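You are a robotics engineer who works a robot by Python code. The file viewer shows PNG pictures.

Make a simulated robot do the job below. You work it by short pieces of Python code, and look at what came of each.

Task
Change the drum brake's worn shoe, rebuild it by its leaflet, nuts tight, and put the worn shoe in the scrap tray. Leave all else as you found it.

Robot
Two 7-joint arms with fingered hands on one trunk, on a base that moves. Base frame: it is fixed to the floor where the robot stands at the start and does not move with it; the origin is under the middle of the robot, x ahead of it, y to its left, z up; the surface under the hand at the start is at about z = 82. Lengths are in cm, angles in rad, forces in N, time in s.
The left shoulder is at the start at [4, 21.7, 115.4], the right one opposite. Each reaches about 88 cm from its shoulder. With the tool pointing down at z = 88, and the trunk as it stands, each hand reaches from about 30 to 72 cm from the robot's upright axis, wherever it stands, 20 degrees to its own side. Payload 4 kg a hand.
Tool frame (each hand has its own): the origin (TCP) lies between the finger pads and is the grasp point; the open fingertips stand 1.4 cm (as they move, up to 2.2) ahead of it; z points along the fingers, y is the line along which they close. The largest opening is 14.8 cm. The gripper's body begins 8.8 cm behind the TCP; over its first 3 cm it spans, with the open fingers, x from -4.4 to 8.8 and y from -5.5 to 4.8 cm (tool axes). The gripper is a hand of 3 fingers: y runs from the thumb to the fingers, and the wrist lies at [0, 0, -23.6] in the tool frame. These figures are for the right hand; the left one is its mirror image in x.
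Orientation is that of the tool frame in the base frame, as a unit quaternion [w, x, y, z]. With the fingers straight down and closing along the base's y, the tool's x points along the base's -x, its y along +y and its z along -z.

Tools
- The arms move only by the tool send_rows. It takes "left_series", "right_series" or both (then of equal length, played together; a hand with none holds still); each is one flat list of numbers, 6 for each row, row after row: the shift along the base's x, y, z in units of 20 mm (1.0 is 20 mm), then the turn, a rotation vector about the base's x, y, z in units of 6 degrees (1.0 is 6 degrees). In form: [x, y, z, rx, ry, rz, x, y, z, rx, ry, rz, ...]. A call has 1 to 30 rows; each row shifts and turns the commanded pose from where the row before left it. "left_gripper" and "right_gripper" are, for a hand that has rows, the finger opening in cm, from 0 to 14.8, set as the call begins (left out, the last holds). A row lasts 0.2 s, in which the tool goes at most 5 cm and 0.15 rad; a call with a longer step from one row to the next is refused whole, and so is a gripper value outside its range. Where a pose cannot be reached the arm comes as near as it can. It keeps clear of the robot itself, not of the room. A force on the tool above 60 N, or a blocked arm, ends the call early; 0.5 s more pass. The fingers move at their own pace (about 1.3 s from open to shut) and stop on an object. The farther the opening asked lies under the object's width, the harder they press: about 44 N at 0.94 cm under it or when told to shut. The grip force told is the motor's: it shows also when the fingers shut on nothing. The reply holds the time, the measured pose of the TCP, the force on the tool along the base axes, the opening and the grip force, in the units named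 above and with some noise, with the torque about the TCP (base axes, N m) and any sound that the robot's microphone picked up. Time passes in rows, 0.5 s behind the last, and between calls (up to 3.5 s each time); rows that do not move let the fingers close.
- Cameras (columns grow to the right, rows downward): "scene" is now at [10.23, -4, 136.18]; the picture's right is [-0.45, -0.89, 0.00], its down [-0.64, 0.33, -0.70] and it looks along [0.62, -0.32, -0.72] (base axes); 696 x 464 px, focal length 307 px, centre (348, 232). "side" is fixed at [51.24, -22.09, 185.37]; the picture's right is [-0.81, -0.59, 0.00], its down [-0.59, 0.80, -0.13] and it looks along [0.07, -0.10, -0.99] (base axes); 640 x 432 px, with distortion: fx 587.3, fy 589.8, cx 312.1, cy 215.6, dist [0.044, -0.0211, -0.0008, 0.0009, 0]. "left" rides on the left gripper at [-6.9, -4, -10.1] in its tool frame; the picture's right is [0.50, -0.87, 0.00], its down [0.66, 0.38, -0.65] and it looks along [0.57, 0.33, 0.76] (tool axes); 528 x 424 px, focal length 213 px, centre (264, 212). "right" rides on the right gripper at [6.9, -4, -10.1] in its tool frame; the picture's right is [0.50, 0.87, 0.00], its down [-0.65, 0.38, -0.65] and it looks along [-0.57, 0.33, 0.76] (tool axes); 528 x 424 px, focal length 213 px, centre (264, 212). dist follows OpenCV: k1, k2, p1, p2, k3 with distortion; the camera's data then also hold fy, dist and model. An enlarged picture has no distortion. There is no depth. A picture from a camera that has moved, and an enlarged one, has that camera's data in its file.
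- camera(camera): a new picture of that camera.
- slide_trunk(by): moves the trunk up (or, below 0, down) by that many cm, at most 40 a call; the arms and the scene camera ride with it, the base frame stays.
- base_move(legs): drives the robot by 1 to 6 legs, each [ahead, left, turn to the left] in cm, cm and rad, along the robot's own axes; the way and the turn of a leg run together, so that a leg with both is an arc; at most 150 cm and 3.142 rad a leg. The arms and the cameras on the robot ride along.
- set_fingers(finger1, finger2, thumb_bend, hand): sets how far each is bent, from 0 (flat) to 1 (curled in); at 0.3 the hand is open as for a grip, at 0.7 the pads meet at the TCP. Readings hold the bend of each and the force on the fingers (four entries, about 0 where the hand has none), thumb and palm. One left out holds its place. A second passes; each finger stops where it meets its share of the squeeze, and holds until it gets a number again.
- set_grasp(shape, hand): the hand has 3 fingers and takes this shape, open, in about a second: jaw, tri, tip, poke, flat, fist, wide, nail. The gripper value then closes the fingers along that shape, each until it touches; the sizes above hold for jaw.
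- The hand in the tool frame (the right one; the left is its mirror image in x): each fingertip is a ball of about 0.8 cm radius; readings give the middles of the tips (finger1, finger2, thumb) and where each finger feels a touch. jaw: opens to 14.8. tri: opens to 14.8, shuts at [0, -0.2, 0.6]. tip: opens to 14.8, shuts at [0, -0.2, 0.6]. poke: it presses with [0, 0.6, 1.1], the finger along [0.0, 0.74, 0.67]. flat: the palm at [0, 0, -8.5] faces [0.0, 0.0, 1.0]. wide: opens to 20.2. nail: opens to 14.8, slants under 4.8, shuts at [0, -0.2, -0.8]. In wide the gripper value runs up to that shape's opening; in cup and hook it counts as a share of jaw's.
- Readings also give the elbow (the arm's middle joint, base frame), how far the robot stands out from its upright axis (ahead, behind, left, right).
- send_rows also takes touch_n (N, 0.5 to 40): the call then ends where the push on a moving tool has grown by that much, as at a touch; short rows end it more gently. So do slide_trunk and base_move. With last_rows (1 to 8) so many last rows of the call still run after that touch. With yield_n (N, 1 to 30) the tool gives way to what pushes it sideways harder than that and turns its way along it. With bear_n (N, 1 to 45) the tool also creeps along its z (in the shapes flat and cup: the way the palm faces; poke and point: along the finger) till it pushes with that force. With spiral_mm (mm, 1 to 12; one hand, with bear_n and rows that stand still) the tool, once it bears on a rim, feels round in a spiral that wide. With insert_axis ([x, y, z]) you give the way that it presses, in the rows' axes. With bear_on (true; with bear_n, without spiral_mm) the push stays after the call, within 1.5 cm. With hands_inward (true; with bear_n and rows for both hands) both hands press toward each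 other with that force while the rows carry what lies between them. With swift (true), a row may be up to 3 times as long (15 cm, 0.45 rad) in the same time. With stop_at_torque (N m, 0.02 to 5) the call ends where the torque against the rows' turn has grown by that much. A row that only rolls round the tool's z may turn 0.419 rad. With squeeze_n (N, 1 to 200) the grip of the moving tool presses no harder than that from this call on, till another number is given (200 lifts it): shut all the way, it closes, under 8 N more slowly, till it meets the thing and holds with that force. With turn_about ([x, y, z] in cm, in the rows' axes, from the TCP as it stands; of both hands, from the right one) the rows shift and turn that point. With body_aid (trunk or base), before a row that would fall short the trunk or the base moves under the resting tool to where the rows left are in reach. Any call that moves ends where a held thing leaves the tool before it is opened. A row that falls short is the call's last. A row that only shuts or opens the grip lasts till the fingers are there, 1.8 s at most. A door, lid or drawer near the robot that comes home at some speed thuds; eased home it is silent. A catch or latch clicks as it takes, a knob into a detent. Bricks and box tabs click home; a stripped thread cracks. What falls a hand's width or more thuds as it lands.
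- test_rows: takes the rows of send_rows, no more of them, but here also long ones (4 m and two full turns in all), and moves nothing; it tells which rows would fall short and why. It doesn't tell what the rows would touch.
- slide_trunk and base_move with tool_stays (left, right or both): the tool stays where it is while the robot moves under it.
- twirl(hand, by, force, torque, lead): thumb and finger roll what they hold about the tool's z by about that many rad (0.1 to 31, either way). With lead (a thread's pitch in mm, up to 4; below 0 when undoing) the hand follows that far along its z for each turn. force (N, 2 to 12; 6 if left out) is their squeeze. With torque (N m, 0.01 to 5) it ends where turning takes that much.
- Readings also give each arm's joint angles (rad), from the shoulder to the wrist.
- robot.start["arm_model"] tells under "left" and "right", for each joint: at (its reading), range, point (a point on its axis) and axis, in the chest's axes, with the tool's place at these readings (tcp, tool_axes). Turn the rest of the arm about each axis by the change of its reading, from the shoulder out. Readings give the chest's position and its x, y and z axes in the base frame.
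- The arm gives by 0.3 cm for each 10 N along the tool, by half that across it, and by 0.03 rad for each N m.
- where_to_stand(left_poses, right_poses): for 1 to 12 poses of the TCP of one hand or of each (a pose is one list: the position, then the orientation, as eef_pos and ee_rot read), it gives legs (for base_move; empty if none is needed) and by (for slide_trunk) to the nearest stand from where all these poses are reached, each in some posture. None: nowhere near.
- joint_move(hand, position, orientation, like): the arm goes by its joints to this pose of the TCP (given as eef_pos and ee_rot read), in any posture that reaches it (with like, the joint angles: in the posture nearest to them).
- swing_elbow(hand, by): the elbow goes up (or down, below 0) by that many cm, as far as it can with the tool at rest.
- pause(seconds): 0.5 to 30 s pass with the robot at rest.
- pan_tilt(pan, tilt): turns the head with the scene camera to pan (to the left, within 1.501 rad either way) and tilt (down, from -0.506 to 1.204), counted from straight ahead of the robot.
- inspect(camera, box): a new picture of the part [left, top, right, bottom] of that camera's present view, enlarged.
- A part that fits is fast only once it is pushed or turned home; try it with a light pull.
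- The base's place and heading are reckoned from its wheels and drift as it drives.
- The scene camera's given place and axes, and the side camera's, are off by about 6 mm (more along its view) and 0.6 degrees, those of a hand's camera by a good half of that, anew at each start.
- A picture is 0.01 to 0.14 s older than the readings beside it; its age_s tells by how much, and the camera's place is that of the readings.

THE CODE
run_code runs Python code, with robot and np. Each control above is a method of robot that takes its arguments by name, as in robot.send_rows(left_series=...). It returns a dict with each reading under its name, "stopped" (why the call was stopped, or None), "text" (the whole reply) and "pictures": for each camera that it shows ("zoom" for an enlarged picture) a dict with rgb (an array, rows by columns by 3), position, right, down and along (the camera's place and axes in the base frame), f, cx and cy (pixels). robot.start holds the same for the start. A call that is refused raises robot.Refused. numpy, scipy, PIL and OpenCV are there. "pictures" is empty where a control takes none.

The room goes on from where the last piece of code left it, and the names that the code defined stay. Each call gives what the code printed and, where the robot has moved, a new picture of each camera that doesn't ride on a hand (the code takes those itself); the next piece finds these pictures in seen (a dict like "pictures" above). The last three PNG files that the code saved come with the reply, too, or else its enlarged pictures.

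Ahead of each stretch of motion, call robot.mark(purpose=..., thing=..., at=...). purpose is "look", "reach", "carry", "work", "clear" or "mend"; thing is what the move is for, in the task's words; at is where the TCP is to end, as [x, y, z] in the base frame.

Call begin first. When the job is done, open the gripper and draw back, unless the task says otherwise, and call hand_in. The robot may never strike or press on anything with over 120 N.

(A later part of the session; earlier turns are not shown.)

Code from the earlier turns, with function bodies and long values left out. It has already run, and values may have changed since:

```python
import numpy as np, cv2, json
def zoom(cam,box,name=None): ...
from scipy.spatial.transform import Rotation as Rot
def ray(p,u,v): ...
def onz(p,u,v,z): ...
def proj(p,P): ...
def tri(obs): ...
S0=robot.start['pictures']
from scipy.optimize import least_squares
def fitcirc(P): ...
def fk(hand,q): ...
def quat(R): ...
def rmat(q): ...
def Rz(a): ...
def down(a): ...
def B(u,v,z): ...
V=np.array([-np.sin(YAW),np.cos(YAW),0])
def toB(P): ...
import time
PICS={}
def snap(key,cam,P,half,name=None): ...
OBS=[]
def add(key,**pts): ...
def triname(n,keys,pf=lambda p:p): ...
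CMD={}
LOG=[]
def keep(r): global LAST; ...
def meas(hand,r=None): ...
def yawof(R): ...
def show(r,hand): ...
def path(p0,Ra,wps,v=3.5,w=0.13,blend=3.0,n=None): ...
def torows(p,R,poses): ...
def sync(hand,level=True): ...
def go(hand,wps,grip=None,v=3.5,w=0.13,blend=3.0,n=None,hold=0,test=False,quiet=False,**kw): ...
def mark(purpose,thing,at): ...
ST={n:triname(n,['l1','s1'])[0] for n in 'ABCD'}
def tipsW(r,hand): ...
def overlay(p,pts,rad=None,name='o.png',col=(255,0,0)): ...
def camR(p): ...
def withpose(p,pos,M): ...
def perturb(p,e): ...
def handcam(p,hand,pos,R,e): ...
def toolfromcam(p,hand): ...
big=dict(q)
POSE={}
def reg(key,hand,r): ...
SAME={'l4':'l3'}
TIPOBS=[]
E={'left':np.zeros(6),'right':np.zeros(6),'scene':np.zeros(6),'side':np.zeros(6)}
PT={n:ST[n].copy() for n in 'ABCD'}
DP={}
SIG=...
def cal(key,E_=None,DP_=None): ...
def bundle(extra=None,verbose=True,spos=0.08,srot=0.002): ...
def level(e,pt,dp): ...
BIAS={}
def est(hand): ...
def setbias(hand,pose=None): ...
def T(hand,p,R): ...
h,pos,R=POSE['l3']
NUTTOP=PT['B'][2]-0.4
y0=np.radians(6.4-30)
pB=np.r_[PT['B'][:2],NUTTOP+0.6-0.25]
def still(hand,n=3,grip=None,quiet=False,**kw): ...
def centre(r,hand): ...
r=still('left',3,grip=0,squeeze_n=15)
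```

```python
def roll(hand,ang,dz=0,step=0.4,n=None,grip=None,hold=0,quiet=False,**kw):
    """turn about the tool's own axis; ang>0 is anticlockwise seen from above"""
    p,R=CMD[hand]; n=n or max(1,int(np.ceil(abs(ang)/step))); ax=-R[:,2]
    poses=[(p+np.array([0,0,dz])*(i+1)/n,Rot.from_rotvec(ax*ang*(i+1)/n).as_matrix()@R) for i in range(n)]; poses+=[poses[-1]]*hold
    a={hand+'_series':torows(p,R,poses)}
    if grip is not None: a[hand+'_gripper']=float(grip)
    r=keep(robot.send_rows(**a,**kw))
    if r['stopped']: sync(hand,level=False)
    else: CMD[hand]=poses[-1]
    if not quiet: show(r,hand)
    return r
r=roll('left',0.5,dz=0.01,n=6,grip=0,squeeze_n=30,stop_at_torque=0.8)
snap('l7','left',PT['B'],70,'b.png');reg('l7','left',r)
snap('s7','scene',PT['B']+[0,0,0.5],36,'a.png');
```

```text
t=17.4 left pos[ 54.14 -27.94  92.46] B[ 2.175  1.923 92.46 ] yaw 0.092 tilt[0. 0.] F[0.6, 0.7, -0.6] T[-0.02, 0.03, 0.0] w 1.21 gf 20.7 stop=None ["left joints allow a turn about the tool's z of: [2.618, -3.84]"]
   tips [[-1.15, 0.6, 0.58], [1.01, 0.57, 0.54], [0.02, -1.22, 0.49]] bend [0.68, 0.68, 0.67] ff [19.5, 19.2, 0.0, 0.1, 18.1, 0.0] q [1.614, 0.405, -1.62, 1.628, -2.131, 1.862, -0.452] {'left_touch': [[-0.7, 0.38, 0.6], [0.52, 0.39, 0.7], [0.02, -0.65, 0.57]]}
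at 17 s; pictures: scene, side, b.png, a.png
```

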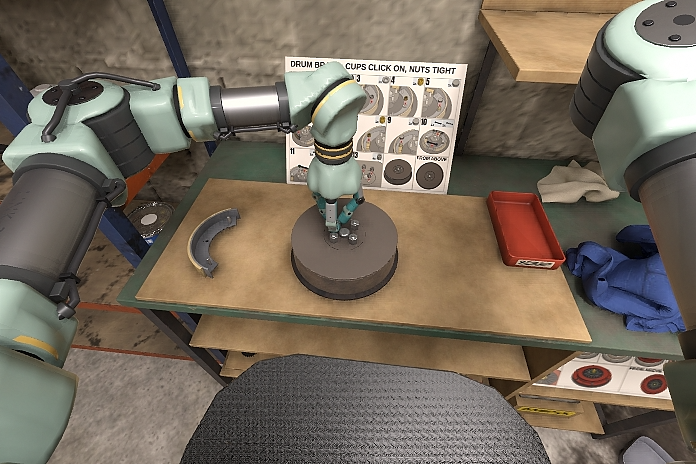

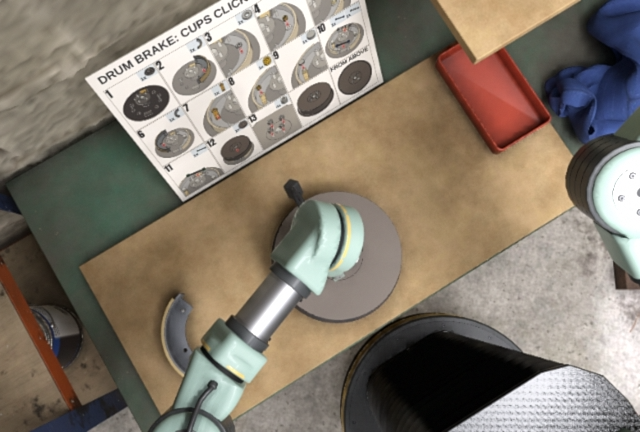

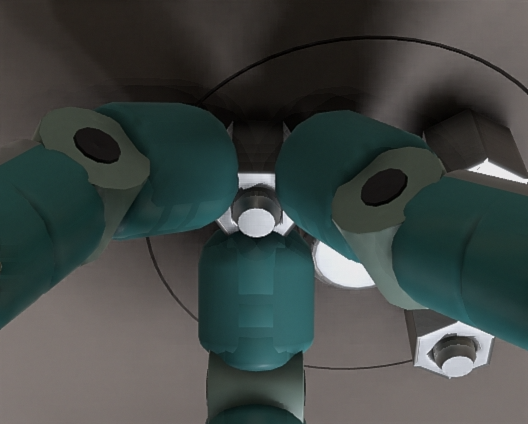

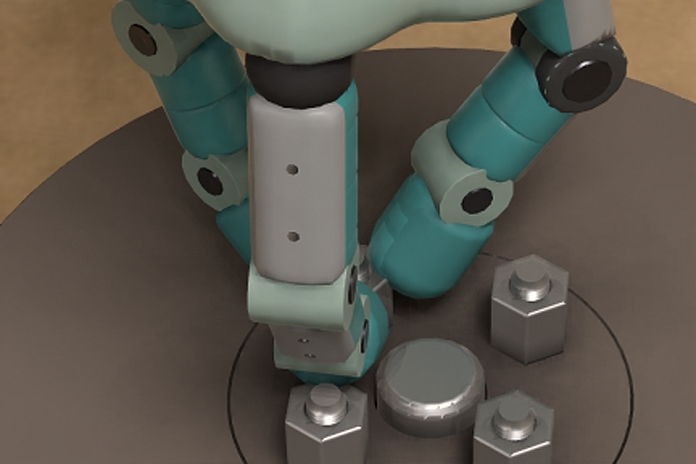

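```python
r=roll('left',3.165,dz=0.1,grip=0,squeeze_n=10,stop_at_torque=0.3)
snap('l8','left',PT['B'],70,'b.png');reg('l8','left',r)
snap('s8','scene',PT['B']+[0,0,0.5],25,'a.png');print(est('left')[0])
```

```text
t=19.7 left pos[ 54.15 -27.9   92.46] B[ 2.169  1.964 92.46 ] yaw -3.027 tilt[ 0.008 -0.002] F[2.9, -0.4, 0.6] T[0.03, 0.01, -0.02] w 1.2 gf 10.1 stop=None ["left joints allow a turn about the tool's z of: [5.76, -0.698]"]
   tips [[-1.17, 0.73, 0.6], [1.08, 0.58, 0.63], [-0.01, -1.29, 0.49]] bend [0.68, 0.67, 0.66] ff [9.4, 10.4, 0.1, 0.0, 8.8, 0.0] q [1.401, 0.382, -1.283, 1.635, -2.545, 2.26, 2.478] {'left_touch': [[-0.67, 0.41, 0.63], [0.71, 0.41, 0.62], [-0.02, -0.86, 0.58]]}
[ 54.167 -27.899  92.458]
at 20 s; pictures: scene, side, b.png, a.png
```

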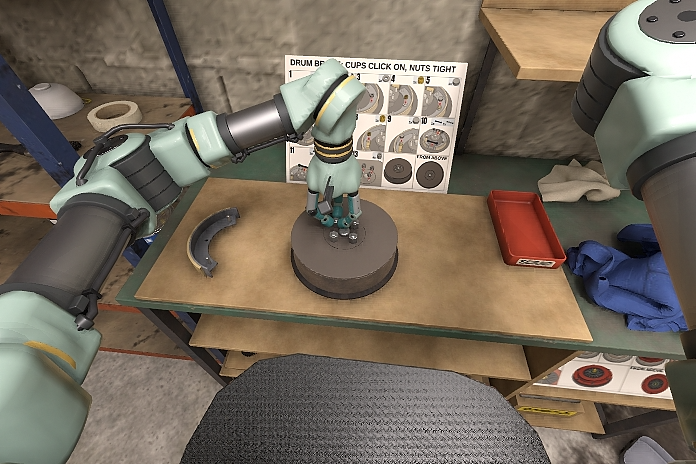

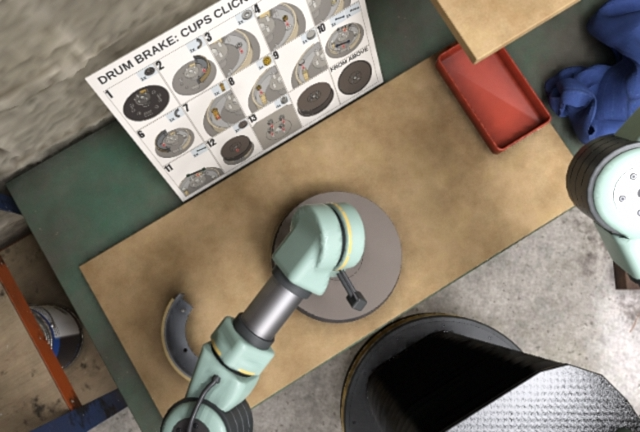

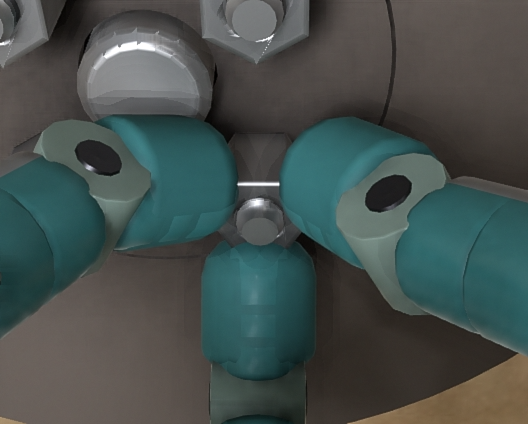

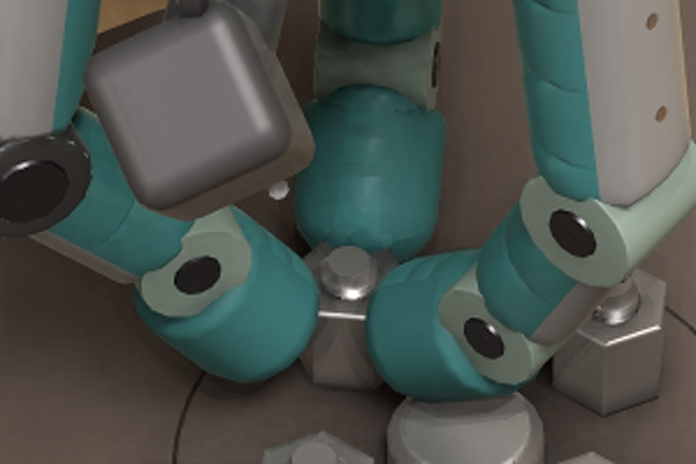

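```python
add('l5',B=(254,228),D=(353,360)); add('l6',B=(261,222),A=(475,127),D=(361,353)); add('l7',B=(256,222),D=(457,365)); add('l8',B=(259,228),D=(252,19))
def stroke(hand,ang,dz=0,grip=None,wait=1,hold=0,quiet=False,dxy=(0,0),**kw):
    p,R=CMD[hand]; n=int(np.ceil(abs(ang)/0.41)); ax=-R[:,2]; d=np.array([dxy[0],dxy[1],dz])
    poses=[(p,R)]*wait+[(p+d*(i+1)/n,Rot.from_rotvec(ax*ang*(i+1)/n).as_matrix()@R) for i in range(n)]; poses+=[poses[-1]]*hold
    a={hand+'_series':torows(p,R,poses)}
    if grip is not None: a[hand+'_gripper']=float(grip)
    r=keep(robot.send_rows(**a,**kw))
    if r['stopped']: sync(hand,level=False)
    else: CMD[hand]=poses[-1]
    if not quiet: show(r,hand)
    return r
SW=np.radians(300)
r=stroke('left',-SW,dz=0.15,grip=2.1)
snap('l9','left',PT['B'],70,'a.png');reg('l9','left',r)
r=stroke('left',SW,dz=0.22,grip=0,wait=2,squeeze_n=10,stop_at_torque=0.3)
snap('l10','left',PT['B'],70,'b.png');reg('l10','left',r)
snap('s10','scene',PT['B']+[0,0,0.0],25,'c.png');print(est('left')[0])
```

```text
t=23.8 left pos[ 54.1  -27.91  92.68] B[ 2.127  1.936 92.68 ] yaw -1.979 tilt[0. 0.] F[-1.1, -0.3, -0.2] T[-0.01, -0.01, -0.03] w 2.14 gf 0.1 stop=None ["left joints allow a turn about the tool's z of: [0.524, -5.934]"]
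   tips [[-1.62, 0.96, 0.63], [1.63, 0.9, 0.57], [0.05, -1.87, 0.54]] bend [0.65, 0.64, 0.64] ff [0.0, 0.0, 0.0, 0.0, 0.0, 0.0] q [1.812, 0.372, -1.909, 1.628, -1.822, 1.564, -2.421] {}
t=28.1 left pos[ 54.17 -28.    93.06] B[ 2.225  1.879 93.06 ] yaw -3.019 tilt[ 0.01  -0.003] F[0.5, -1.8, 3.2] T[-0.02, -0.01, -0.02] w 0.89 gf 9.9 stop=None ["left joints allow a turn about the tool's z of: [5.76, -0.698]"]
   tips [[-0.81, 0.37, 0.48], [0.86, 0.36, 0.47], [0.05, -0.87, 0.24]] bend [0.7, 0.7, 0.68] ff [8.7, 6.7, 0.0, 0.0, 8.5, 0.0] q [1.419, 0.386, -1.295, 1.635, -2.52, 2.244, 2.496] {'left_touch': [[-0.73, 0.22, 1.26], [0.7, 0.23, 1.3], [-0.05, -0.72, 1.13]]}
[ 54.19  -27.939  93.127]
at 28 s; pictures: scene, side, a.png, b.png, c.png
```

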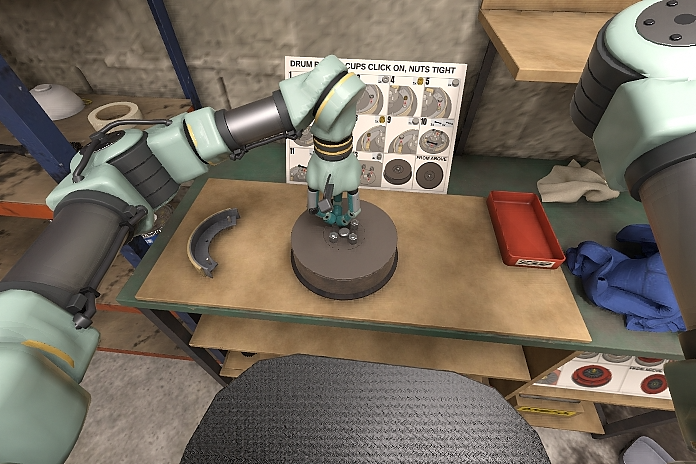

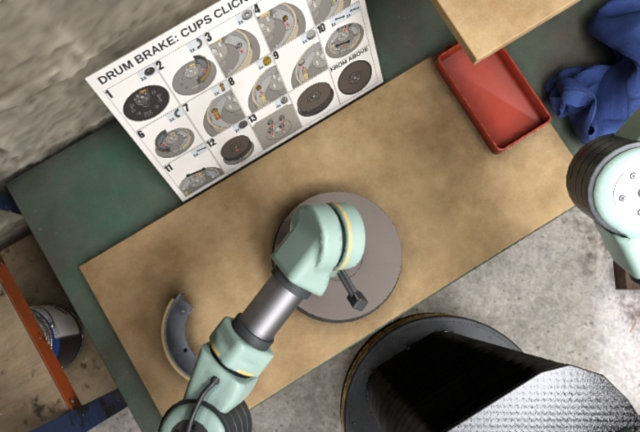

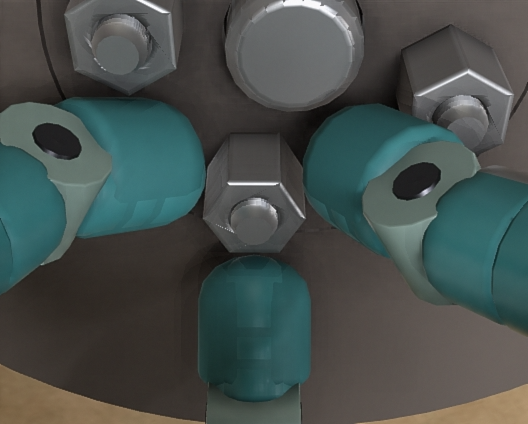

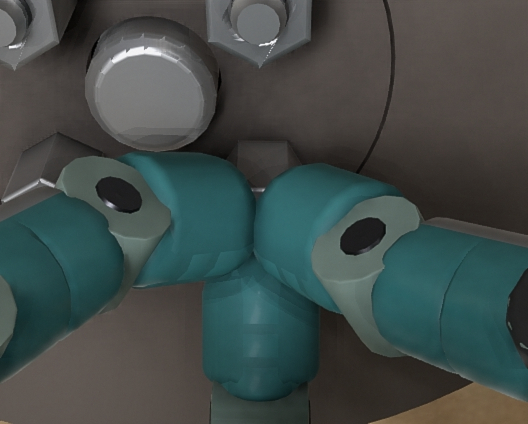

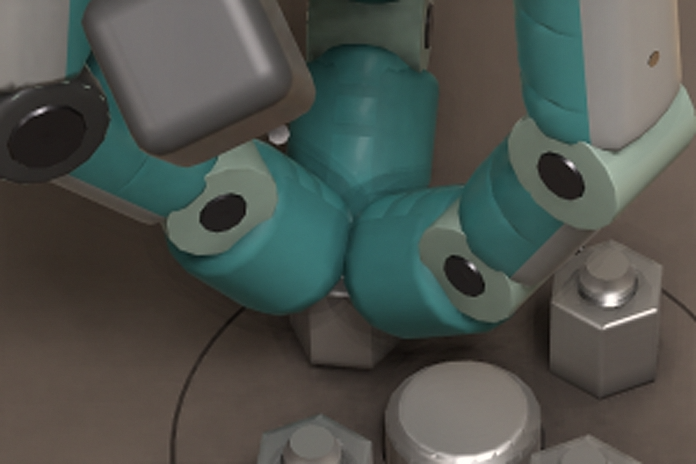

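```python
add('l9',B=(254,226),D=(117,52),A=(463,127),hub=(294,56)); add('l10',D=(258,24),hub=(152,98)); add('l8',hub=(146,90))
add('s5',B=(348,258),D=(326,392),C=(514,406),hub=(429,371))
t0=time.time();bundle(level);print(time.time()-t0)
for k in ('l5','l6','l7','l8','l9'):
    h,pos,R=POSE[k]; print(k,pos+DP[k][:3],R.T@(PT['B']-pos-DP[k][:3]))
# height of nut tops: near top edge of nut B in the hand camera lies 0.73 cm from the stud axis
def edge_z(key,u,v,dist,c):
    o,d=ray(cal(key),u,v); f=lambda t:np.linalg.norm((o+d*t-c)[:2])-dist
    ts=np.linspace(5,20,3001); i=np.argmax([f(t)<0 for t in ts]); return (o+d*ts[i])[2]
for k,u,v,vb in (('l5',254,179,130),('l6',261,173,124),('l7',256,174,124),('l8',259,184,134),('l9',254,183,134),('l10',258,189,141)):
    print(k,edge_z(k,u,v,0.73,PT['B']),edge_z(k,u,vb,0.73,PT['B']))
```

```text
cost 1027.4 201
left [ 0.071 -0.221 -0.148] [0.0005, -0.0004, -0.0046] +- [0.063 0.068 0.088]
right [ 0.  0. -0.] [0.0, -0.0, 0.0] +- [0.25 0.25 0.35]
scene [-0.004 -0.177  0.653] [-0.0014, -0.0017, 0.0048] +- [0.305 0.312 0.441]
side [-0.132 -0.089  0.362] [0.0004, -0.0045, 0.0001] +- [0.564 0.555 0.766]
A [ 52.828 -31.225  92.394] +- [0.042 0.041 0.076] B [ 2.2   -1.614 92.394]
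B [ 54.215 -27.87   92.389] +- [0.038 0.037 0.076] B [ 2.218  2.016 92.389]
C [ 49.449 -29.884  92.389] +- [0.049 0.046 0.078] B [-1.436 -1.647 92.389]
D [ 50.834 -26.527  92.385] +- [0.043 0.04  0.077] B [-1.42   1.984 92.385]
hub [ 51.843 -28.863  91.136] +- [0.042 0.039 0.086] B [ 0.397  0.202 91.136]
{'l1': [0.04, 0.07, -0.0], 'l10': [-0.01, 0.02, -0.01], 'l2': [-0.0, 0.0, -0.0], 'l3': [-0.0, -0.02, -0.09], 'l5': [0.0, -0.04, -0.02], 'l6': [0.03, 0.02, -0.05], 'l7': [0.06, 0.04, 0.0], 'l8': [0.01, 0.03, 0.02], 'l9': [-0.21, -0.15, 0.31]}
worst [(('l9', 'D'), [338.9, 77.5]), (('l9', 'A'), [-338.5, -70.0]), (('l7', 'D'), [-186.9, 2.1]), (('l7', 'B'), [3.9, -2.0]), (('s1', 'D'), [1.2, -3.1])]
8.458328485488892
l5 [ 54.151 -27.862  92.407] [-0.061  0.017  0.018]
l6 [ 54.175 -27.875  92.345] [-0.035  0.021 -0.044]
l7 [ 54.218 -27.859  92.392] [ 0.004 -0.011  0.003]
l8 [ 54.175 -27.869  92.477] [0.038 0.005 0.088]
l9 [ 53.956 -28.043  92.917] [0.262 0.168 0.528]
l5 92.03875069995311 90.5854643284583
l6 92.03016682364196 90.57945160436466
l7 92.12838081732572 90.66712747313927
l8 92.17539665587972 90.72272456330505
l9 92.16137840565635 90.66884899207275
l10 92.19531340196215 90.70810567420283
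at 28 s; pictures: none, as the robot has not moved
```

```python
def drop(key,*names):
    OBS[:]=[o for o in OBS if not(o[0]==key and (not names or o[1] in names))]
drop('l9','A','D'); add('l9',A=(117,52),D=(463,127)); drop('l7','D'); add('l7',C=(457,365))
bundle(level)
for k,u,v,vb in (('l5',254,179,130),('l6',261,173,124),('l7',256,174,124),('l8',259,184,134),('l9',254,183,134),('l10',258,189,141)):
    print(k,round(edge_z(k,u,v,0.73,PT['B']),3),round(edge_z(k,u,vb,0.73,PT['B']),3),POSE[k][1]+DP[k][:3])
print(CMD['left'][0])
r=stroke('left',-SW,dz=-0.38,grip=2.1,dxy=(0.03,0.03))
snap('l11','left',PT['B'],70,'a.png');reg('l11','left',r)
r=stroke('left',SW,dz=0.1,grip=0,wait=2,squeeze_n=10,stop_at_torque=0.3)
snap('l12','left',PT['B'],70,'b.png');reg('l12','left',r)
snap('s12','scene',PT['B']+[0,0,0.0],25,'c.png');print(est('left')[0])
```

```text
cost 20.3 201
left [ 0.111 -0.227 -0.108] [-0.0007, -0.0018, -0.0065] +- [0.061 0.065 0.083]
right [-0.  0.  0.] [-0.0, -0.0, -0.0] +- [0.25 0.25 0.35]
scene [-0.084 -0.192  0.49 ] [-0.0015, -0.0004, 0.0075] +- [0.303 0.312 0.427]
side [-0.104 -0.084  0.163] [0.0005, -0.0047, 0.0016] +- [0.564 0.555 0.743]
A [ 52.81  -31.242  92.435] +- [0.04  0.039 0.072] B [ 2.19  -1.637 92.435]
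B [ 54.19  -27.874  92.428] +- [0.036 0.035 0.072] B [ 2.196  2.003 92.428]
C [ 49.431 -29.875  92.426] +- [0.047 0.043 0.074] B [-1.455 -1.646 92.426]
D [ 50.812 -26.503  92.435] +- [0.04  0.038 0.073] B [-1.449  1.998 92.435]
hub [ 51.837 -28.85   91.179] +- [0.04  0.037 0.082] B [ 0.386  0.211 91.179]
{'l1': [0.04, 0.04, -0.0], 'l10': [-0.04, 0.02, -0.01], 'l2': [-0.01, -0.0, 0.0], 'l3': [0.0, -0.03, -0.05], 'l5': [-0.0, -0.02, 0.01], 'l6': [0.04, 0.01, -0.0], 'l7': [0.03, -0.01, -0.0], 'l8': [-0.02, 0.02, 0.03], 'l9': [-0.05, -0.02, 0.03]}
worst [(('l9', 'hub'), [0.0, -3.1]), (('s1', 'D'), [0.7, -2.8]), (('s5', 'B'), [1.2, -2.4]), (('l8', 'hub'), [-0.7, 2.3]), (('l9', 'D'), [0.4, 2.2])]
l5 92.098 90.656 [ 54.145 -27.843  92.436]
l6 92.072 90.626 [ 54.178 -27.88   92.392]
l7 92.137 90.686 [ 54.182 -27.908  92.386]
l8 92.209 90.763 [ 54.151 -27.879  92.484]
l9 92.21 90.771 [ 54.116 -27.917  92.631]
l10 92.224 90.748 [ 54.152 -27.921  93.114]
[ 54.232 -28.074  92.766]
t=32.4 left pos[ 54.24 -27.85  92.46] B[ 2.234  2.044 92.46 ] yaw -1.982 tilt[ 0.006 -0.006] F[0.4, -0.8, 0.0] T[0.01, 0.0, 0.0] w 2.05 gf 0.1 stop=None ["left joints allow a turn about the tool's z of: [0.524, -5.934]"]
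   tips [[-1.56, 0.96, 0.64], [1.58, 0.96, 0.64], [0.02, -1.93, 0.62]] bend [0.64, 0.64, 0.64] ff [0.1, 0.0, 0.0, 0.1, 0.0, 0.0] q [1.81, 0.374, -1.915, 1.634, -1.824, 1.55, -2.416] {}
t=36.7 left pos[ 54.16 -27.99  92.7 ] B[ 2.212  1.884 92.7  ] yaw -3.025 tilt[ 0.004 -0.002] F[-0.2, -0.8, -2.3] T[0.01, 0.0, -0.02] w 1.1 gf 9.7 stop=None ["left joints allow a turn about the tool's z of: [5.76, -0.698]"]
   tips [[-1.06, 0.58, 0.62], [1.16, 0.63, 0.51], [0.01, -1.28, 0.61]] bend [0.68, 0.67, 0.67] ff [9.2, 8.8, 0.0, 0.1, 8.4, 0.0] q [1.421, 0.387, -1.311, 1.634, -2.499, 2.222, 2.505] {'left_touch': [[-0.63, 0.27, 0.59], [0.65, 0.29, 0.53], [-0.03, -0.76, 0.58]]}
[ 54.213 -27.963  92.606]
at 37 s; pictures: scene, side, a.png, b.png, c.png
```

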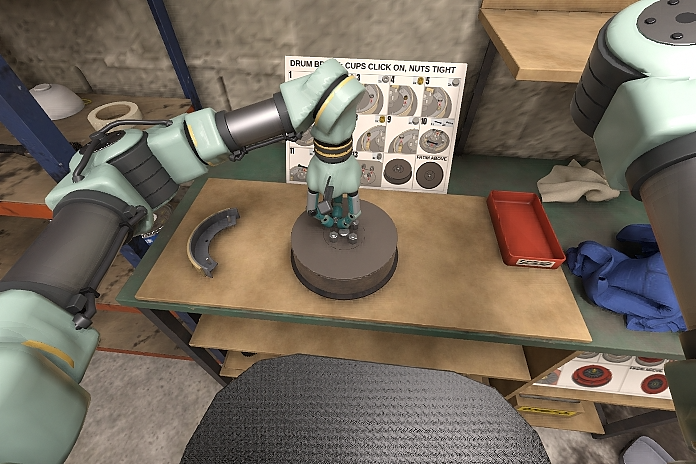

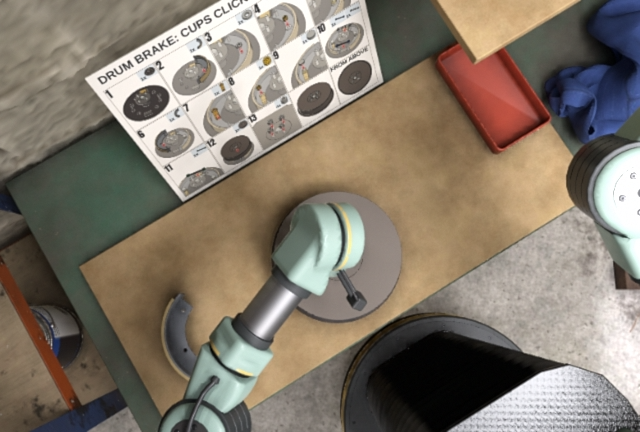

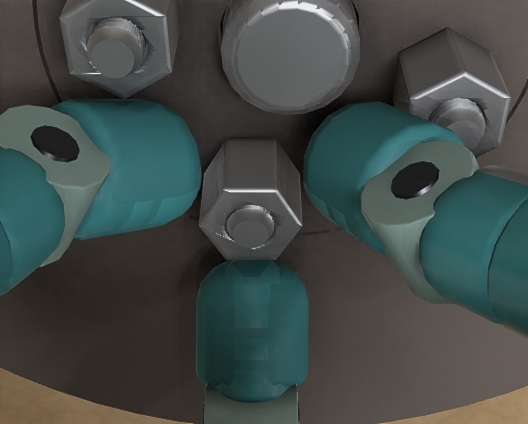

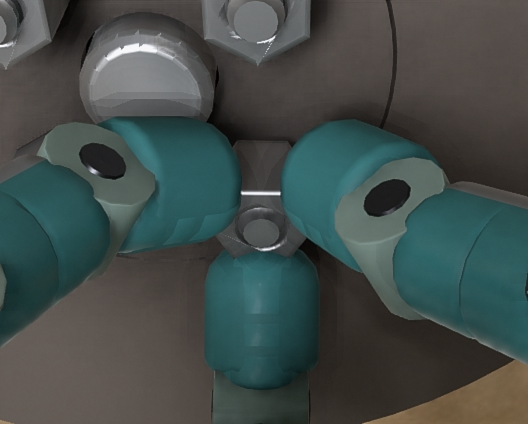

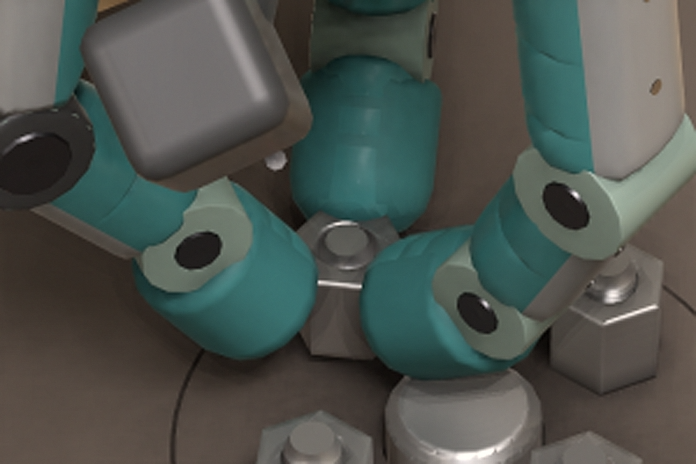

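```python
def undo_cycle(hand,down_by=0.2,up_by=0.27):
    stroke(hand,-SW,dz=-down_by,grip=2.1,quiet=True)
    r=stroke(hand,SW,dz=up_by,grip=0,wait=2,hold=2,squeeze_n=10,stop_at_torque=0.3,quiet=True)
    print(r['time_s'],r[hand+'_eef_pos'],r.get(hand+'_mean force'),r[hand+'_wrist_torque'],r[hand+'_grip_width'],r.get(hand+'_touch'),r['stopped'],r.get('sound'))
    return r
for i in range(2):
    r=undo_cycle('left')
    snap('s13','scene',PT['B']+[0,0,0.0],25,'ab'[i]+'.png')
    if r['stopped'] or r['left_mean force'][2]>-1.2: break
snap('l13','left',PT['B'],70,'c.png');
```

```text
45.2 [54.08, -27.8, 92.58] [0.36, 0.06, 0.1] [-0.01, -0.02, -0.01] 1.01 [[-0.61, 0.41, 0.64], [0.71, 0.46, 0.65], [0.03, -0.66, 0.57]] None None
at 45 s; pictures: scene, side, a.png, c.png
```

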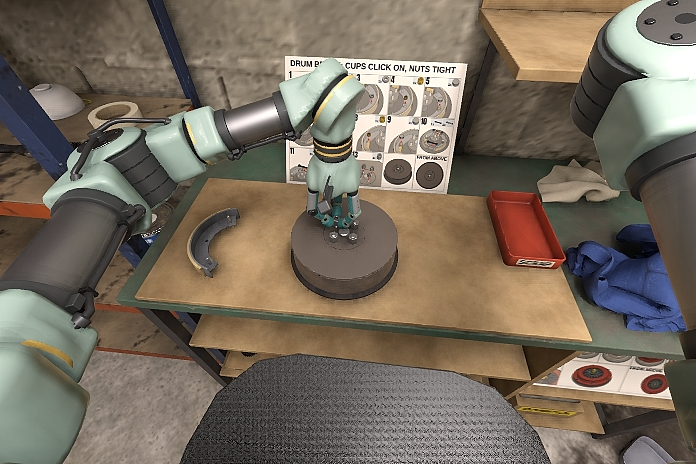

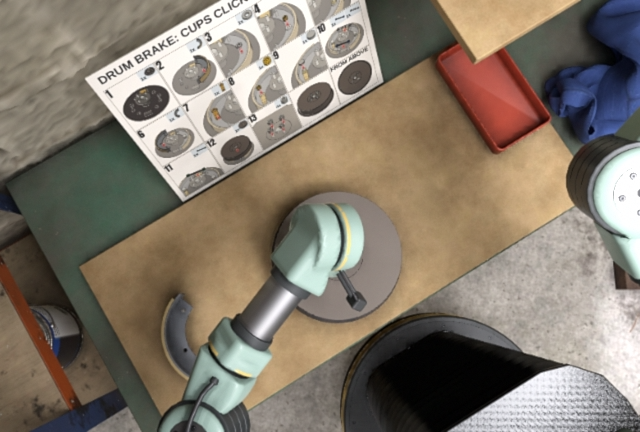

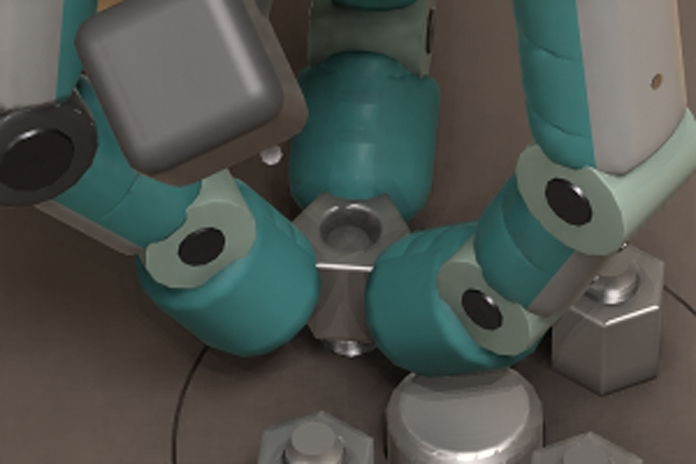

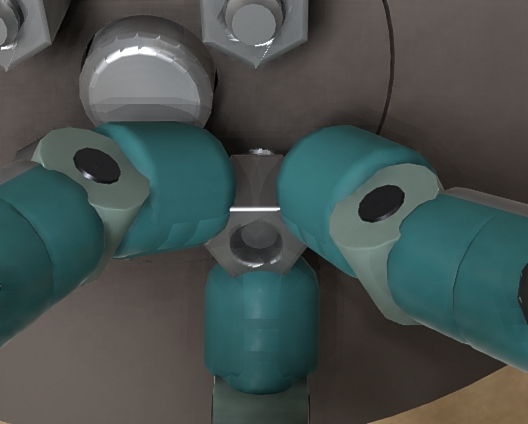

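```python
r=go('left',[(CMD['left'][0]+[0,0,0.35],None)],n=2,hold=2,touch_n=4)
snap('s13','scene',PT['B']+[0,0,0.0],25,'a.png');
```

```text
t=46.2 left pos[ 54.09 -27.92  93.02] B[ 2.121  1.923 93.02 ] yaw -3.029 tilt[ 0.002 -0.002] F[0.4, -0.1, -0.2] T[-0.01, -0.02, 0.04] w 1.04 gf 6.7 stop=None ["left joints allow a turn about the tool's z of: [5.76, -0.698]"]
   tips [[-1.09, 0.71, 0.61], [1.19, 0.55, 0.62], [0.03, -1.16, 0.62]] bend [0.67, 0.67, 0.67] ff [6.9, 6.6, 0.0, 0.0, 7.3, 0.0] q [1.435, 0.391, -1.321, 1.632, -2.477, 2.21, 2.512] {'left_mean force': [-0.04, -0.36, -0.1], 'left_touch': [[-0.6, 0.4, 0.68], [0.86, 0.4, 0.63], [0.03, -0.67, 0.62]]}
at 46 s; pictures: scene, side, a.png
```

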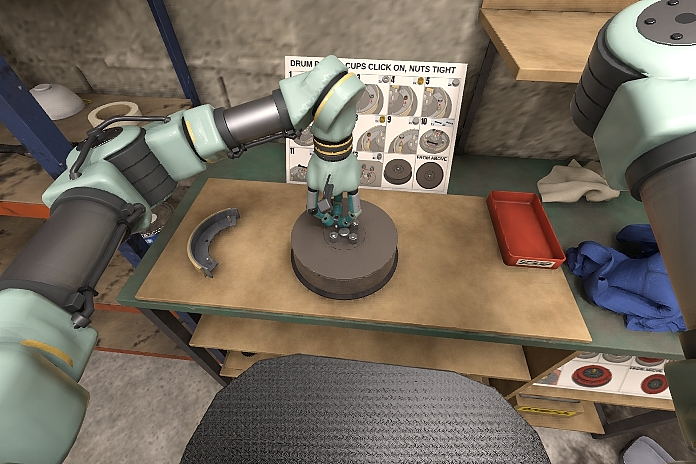

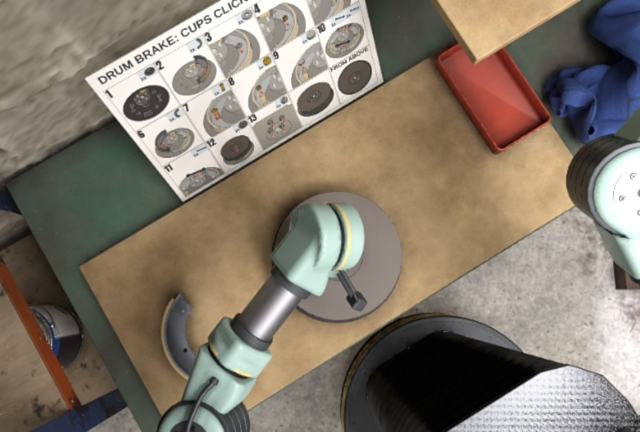

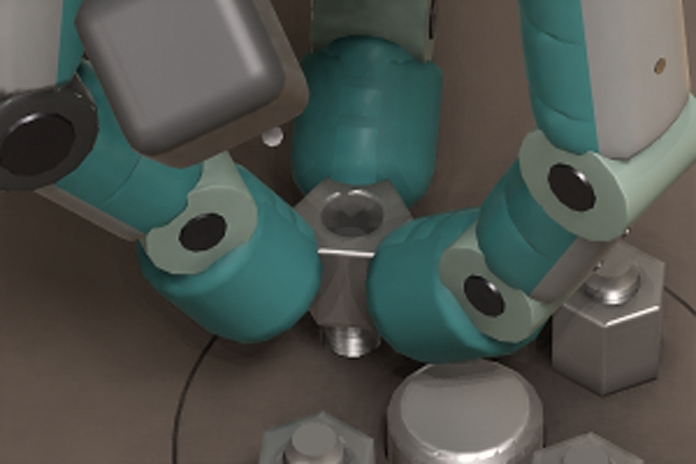

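```python
def full(key,cam):
    p=robot.camera(camera=cam)['pictures'][cam]; p['cam']=cam; PICS[key]=p; return p
PICS['S1']=dict(seen['scene'],cam='scene'); PICS['D0']=dict(S0['side'],cam='side')
for nm,a,b in (('back-left',(208,178),(81,265)),('tray near-left top',(505,255),(497,152)),('tray near-right top',(565,259),(551,117)),('tray far-left',(491,190),(438,54))):
    X,e=tri([(cal('S1'),*a),(cal('D0'),*b)]); print(nm,toB(X),e)
snap('sh_s','scene',B(1,25,85),50,'a.png'); 
pp=full('Dn','side')
snap('sh_d','side',B(1,25,85),85,'b.png')
for z in (83.5,84): print(z,[toB(onz(cal('S1'),u,v,z)) for u,v in [(135,298),(208,178),(592,339)]],toB(onz(cal('D0'),81,265,z)),toB(onz(cal('D0'),598,190,z)))
```

```text
back-left [21.918 38.663 83.806] [0.48, 0.48]
tray near-left top [  1.151 -31.963  86.7  ] [0.35, 0.35]
tray near-right top [  1.411 -43.316  86.544] [0.2, 0.2]
tray far-left [ 20.965 -33.076  86.468] [0.24, 0.24]
83.5 [array([-13.766,  38.876,  83.5  ]), array([22.118, 39.389, 83.5  ]), array([-13.289, -44.037,  83.5  ])] [22.213 38.331 83.5  ] [-13.495 -44.573  83.5  ]
84 [array([-14.001,  38.457,  84.   ]), array([21.539, 38.965, 84.   ]), array([-13.528, -43.661,  84.   ])] [22.091 38.174 84.   ] [-13.441 -44.323  84.   ]
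at 46 s; pictures: a.png, b.png
```

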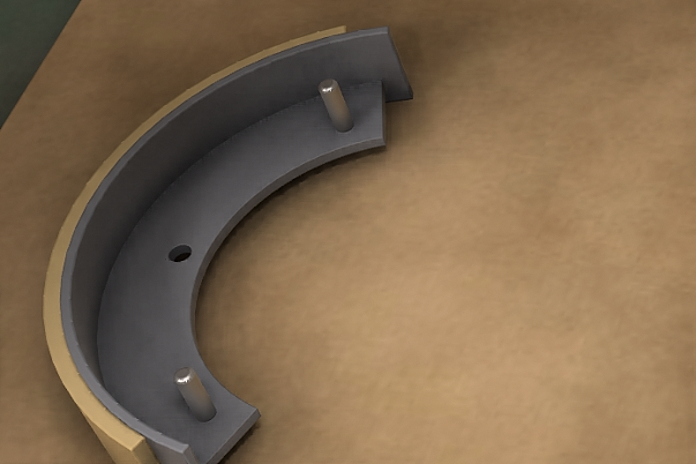

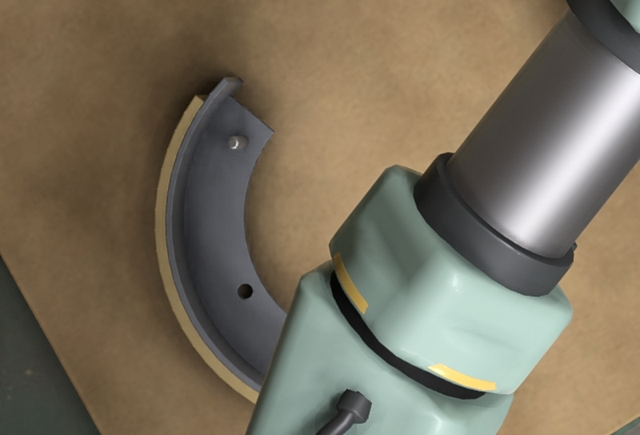

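```python
for nm,a,b in (('far post top',(328,87),(234,144)),('hole',(180,253),(245,291)),('rim far end top',(387,28),(239,81)),('web far inner corner',(385,145),(274,131))):
    X,e=tri([(cal('sh_s'),*a),(cal('sh_d'),*b)]); print(nm,toB(X),e)
for nm,(u,v),z in (('near post top',(184,375),87),('near rim end',(184,447),87.2),('near web corner',(259,411),85),('lining outer',(44,310),87.2),('far post foot',(343,125),85),('near post foot',(205,414),85),('rim far end bottom',(411,98),83.7)): print(nm,toB(onz(cal('sh_s'),u,v,z)))
```

```text
far post top [ 6.048 26.821 86.601] [0.08, 0.08]
hole [ 0.353 30.026 84.74 ] [0.1, 0.1]
rim far end top [ 8.168 25.244 87.356] [0.22, 0.22]
web far inner corner [ 5.804 25.503 84.256] [0.1, 0.1]
near post top [-5.698 26.642 87.   ]
near rim end [-8.184 25.527 87.2  ]
near web corner [-5.387 25.235 85.   ]
lining outer [-3.997 31.496 87.2  ]
far post foot [ 5.852 26.824 85.   ]
near post foot [-5.646 26.76  85.   ]
rim far end bottom [ 8.418 25.784 83.7  ]
at 46 s; pictures: none, as the robot has not moved
```

```python
YW={'left':yawof(CMD['left'][1])+2*np.pi,'right':-0.397}
CMD['left']=(CMD['left'][0]+[-0.11,0.15,0.1],CMD['left'][1]); BIAS={}
print(CMD['left'][0],YW)
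def ypath(p0,y0,wps,v=3.5,w=0.36,blend=3.0,n=None):
    P=[np.r_[p0,y0]]
    for p,y in wps: P.append(np.r_[p,P[-1][3] if y is None else y])
    P=np.array(P); vs=v if hasattr(v,'__len__') else [v]*len(wps)
    segs=[max(np.linalg.norm(P[i+1,:3]-P[i,:3])/vs[i],abs(P[i+1,3]-P[i,3])/w,1e-3) for i in range(len(P)-1)]
    Tt=np.r_[0,np.cumsum(segs)]; lin=lambda t:np.array([np.interp(t,Tt,P[:,k]) for k in range(4)])
    def pos(t):
        for i in range(1,len(Tt)-1):
            h=min(blend/max(vs[i-1],vs[i]),segs[i-1]/2,segs[i]/2)
            if abs(t-Tt[i])<h:
                s=(t-Tt[i]+h)/(2*h); return (1-s)**2*lin(Tt[i]-h)+2*s*(1-s)*P[i]+s*s*lin(Tt[i]+h)
        return lin(t)
    if n is None: n=int(np.ceil(Tt[-1]))+(2 if Tt[-1]>2 else (1 if Tt[-1]>0.6 else 0))
    wt=np.ones(n)
    if n>=4: wt[0]=.45; wt[-1]=.3; wt[-2]=.7
    elif n>=2: wt[-1]=.5
    return [pos(t) for t in np.minimum(np.cumsum(wt)/wt.sum()*Tt[-1],Tt[-1])]
def unwrap(hand):
    y=yawof(CMD[hand][1]); YW[hand]=y+2*np.pi*np.round((YW[hand]-y)/2/np.pi)
def move(hand,wps,grip=None,v=3.5,w=0.36,blend=3.0,n=None,wait=0,hold=0,test=False,quiet=False,**kw):
    p,R=CMD[hand]; X=ypath(p,YW[hand],wps,v,w,blend,n); X=[np.r_[p,YW[hand]]]*wait+X+[X[-1]]*hold
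    poses=[(x[:3],down(x[3])) for x in X]
    a={hand+'_series':torows(p,R,poses)}
    if test:
        r=robot.test_rows(**a); print(len(poses),r['text']); return r
    if grip is not None: a[hand+'_gripper']=float(grip)
    r=keep(robot.send_rows(**a,**kw))
    if r['stopped']:
        sync(hand,level=False); pm=CMD[hand][0]; ym=yawof(CMD[hand][1])
        i=np.argmin([np.linalg.norm(x[:3]-pm)+abs((x[3]-ym+np.pi)%(2*np.pi)-np.pi) for x in X]); YW[hand]=X[i][3]; unwrap(hand)
    else: CMD[hand]=poses[-1]; YW[hand]=X[-1][3]
    if not quiet: show(r,hand)
    return r
BOARD=83.7
NS={'B':B(-11.3,21.4,0),'D':B(-11.3,17.2,0),'A':B(-11.3,13,0),'C':B(-7.3,19.3,0)}
p=CMD['left'][0]; ypl=0.635
spot=NS['B']+[0,0,BOARD+1.4]
mark('carry','nut',spot)
r=move('left',[(p+[0,0,2.2],None)],v=1.0,touch_n=5)
wps=[(p+[0,0,3.0]+2*V,YW['left']-0.2),(spot+[0,0,8]-3*V,ypl+0.4),(spot+[0,0,1.0],ypl)]
move('left',wps,test=True)
if not r['stopped']: r=move('left',wps)
snap('t','scene',spot,40,'a.png');snap('t','left',spot,70,'b.png');
```

```text
[ 54.152 -27.894  93.006] {'left': 3.254076282762246, 'right': -0.397}
t=47.8 left pos[ 54.23 -27.99  95.14] B[ 2.277  1.911 95.14 ] yaw -3.029 tilt[ 0.002 -0.002] F[0.1, -0.3, -0.6] T[-0.02, 0.04, 0.04] w 1.12 gf 7.2 stop=None ["left joints allow a turn about the tool's z of: [5.76, -0.698]"]
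   tips [[-1.09, 0.71, 0.61], [1.15, 0.75, 0.44], [0.03, -1.16, 0.62]] bend [0.67, 0.67, 0.67] ff [7.2, 6.9, 0.1, 0.1, 7.1, 0.0] q [1.48, 0.387, -1.318, 1.625, -2.454, 2.239, 2.498] {'left_touch': [[-0.66, 0.37, 0.57], [0.69, 0.46, 0.55], [0.06, -0.66, 0.56]]}
11 every row is in reach
left fingertips at the last pose, as now bent (base frame): [[49.5, -3.6, 85.4], [47.6, -5.0, 85.6], [49.7, -5.8, 85.5]]
Traceback (most recent call last):
  File "code33", line 45, in <module>
    if not r['stopped']: r=move('left',wps)
                           ~~~~^^^^^^^^^^^^
  File "code33", line 30, in move
    r=keep(robot.send_rows(**a,**kw))
           ~~~~~~~~~~~~~~~^^^^^^^^^^
Refused: row 2 steps farther than a row can; nothing moved
at 48 s; pictures: scene, side
```

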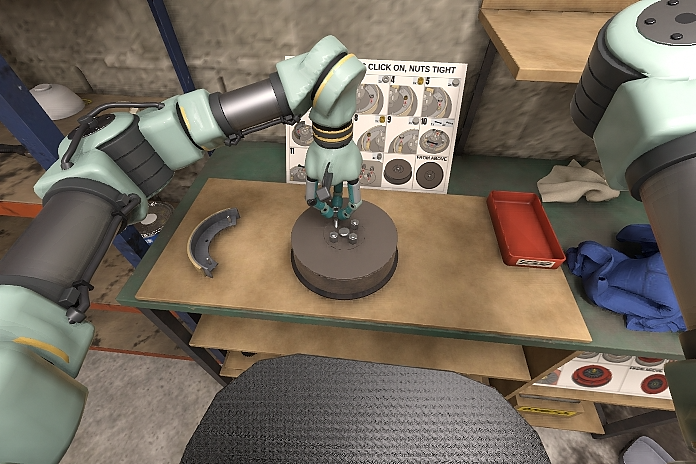

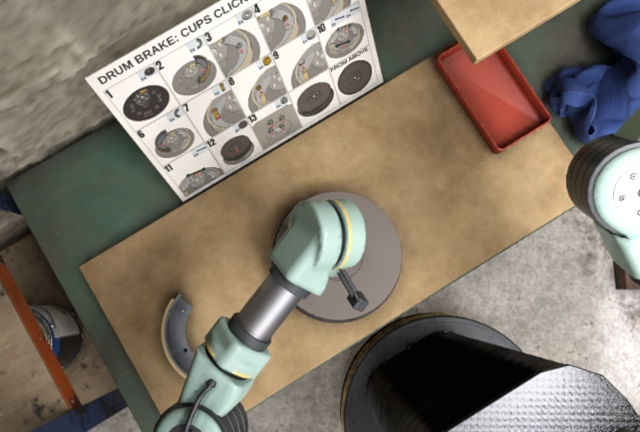

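```python
def spread(hand,pts,yaw,frac=1.0):
    """waypoints with the turn spread over the way"""
    P=np.array([CMD[hand][0]]+list(pts)); s=np.r_[0,np.cumsum(np.linalg.norm(np.diff(P,axis=0),axis=1))]; s=np.minimum(s/s[-1]/frac,1)
    return [(P[i],YW[hand]+(yaw-YW[hand])*s[i]) for i in range(1,len(P))]
move.__defaults__=(None,3.5,0.14,3.0,None,0,0,False,False)
p=CMD['left'][0]
wps=spread('left',[p+[0,0,1.0]+3*V,spot+[0,0,8]-2*V,spot+[0,0,1.0]],ypl)
r=move('left',wps)
snap('t','scene',spot,40,'a.png');snap('t','left',spot,70,'b.png');
```

```text
t=53.1 left pos[49.06 -4.87 86.15] B[-11.236  21.37   86.15 ] yaw 0.635 tilt[-0.003 -0.003] F[-0.5, 0.2, 0.2] T[0.0, -0.05, 0.02] w 0.98 gf 7.4 stop=None ["left joints allow a turn about the tool's z of: [3.316, -3.491]"]
   tips [[-1.14, 0.58, 0.63], [1.16, 0.63, 0.58], [0.03, -1.16, 0.62]] bend [0.67, 0.67, 0.67] ff [6.4, 6.4, 0.0, 0.1, 6.9, 0.0] q [1.531, 1.054, -1.731, 2.229, -2.231, 1.712, 0.126] {'left_touch': [[-0.75, 0.39, 0.61], [0.73, 0.32, 0.64], [0.04, -0.73, 0.6]]}
at 53 s; pictures: scene, side, a.png, b.png
```

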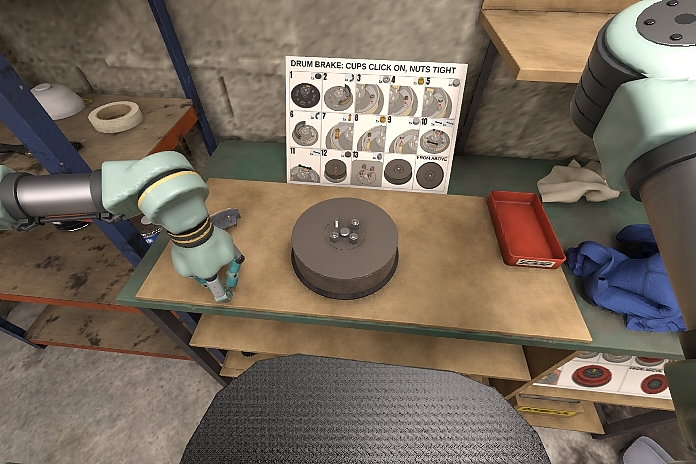

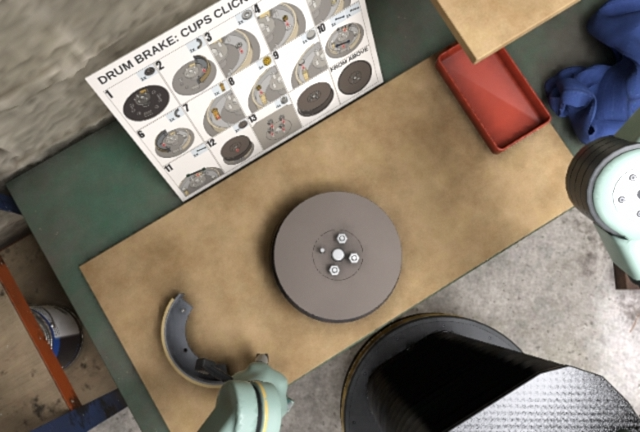

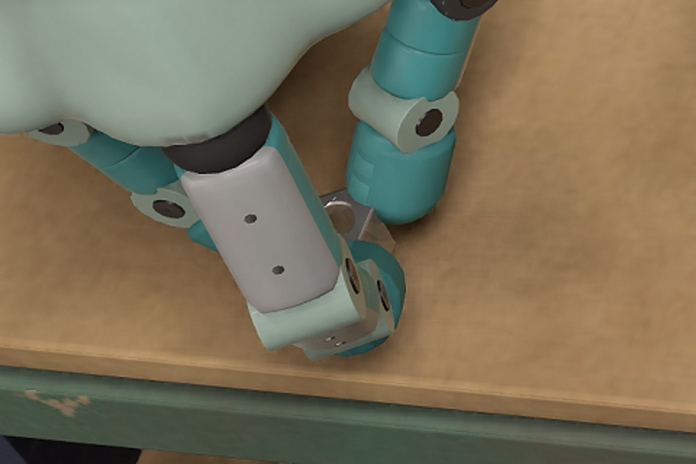

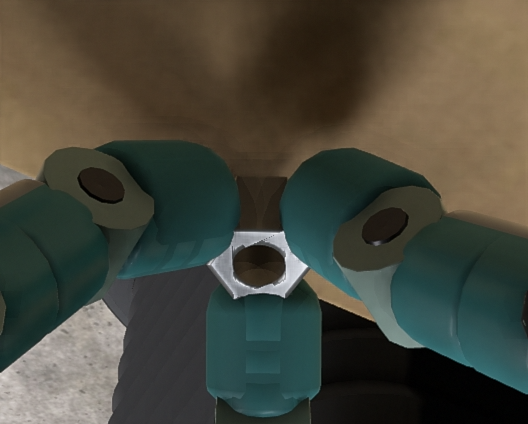

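```python
r=move('left',[(spot+[0,0,-0.6],None)],v=0.2,touch_n=2)
snap('t','scene',spot,40,'a.png');print(est('left')[0])
for i,b in enumerate(([283,66,375,127],[360,66,466,136])): zoom('scene',b,'bc'[i]+'.png')
```

```text
t=55.5 left pos[49.08 -4.91 84.92] B[-11.203  21.34   84.92 ] yaw 0.635 tilt[-0.003 -0.003] F[0.0, -0.2, -0.2] T[-0.02, -0.01, -0.04] w 1.06 gf 7.7 stop=stopped in row 10 (left hand): the force on the tool changed by as much as was asked; the commanded pose now lies on the row's line, as far along as the tool got ["left joints allow a turn about the tool's z of: [3.316, -3.316]", "stopped in row 10 (left hand): the force on the tool changed by as much as was asked; the commanded pose now lies on the row's line, as far along as the tool got"]
   tips [[-1.14, 0.58, 0.63], [1.21, 0.71, 0.49], [0.03, -1.16, 0.62]] bend [0.67, 0.67, 0.68] ff [7.5, 7.7, 0.0, 0.1, 7.7, 0.1] q [1.499, 1.049, -1.737, 2.224, -2.251, 1.689, 0.14] {'left_touch': [[-0.66, 0.39, 0.65], [0.7, 0.44, 0.48], [-0.07, -0.73, 0.66]]}
[49.006 -4.88  84.954]
at 56 s; pictures: scene, side, a.png, b.png, c.png
```

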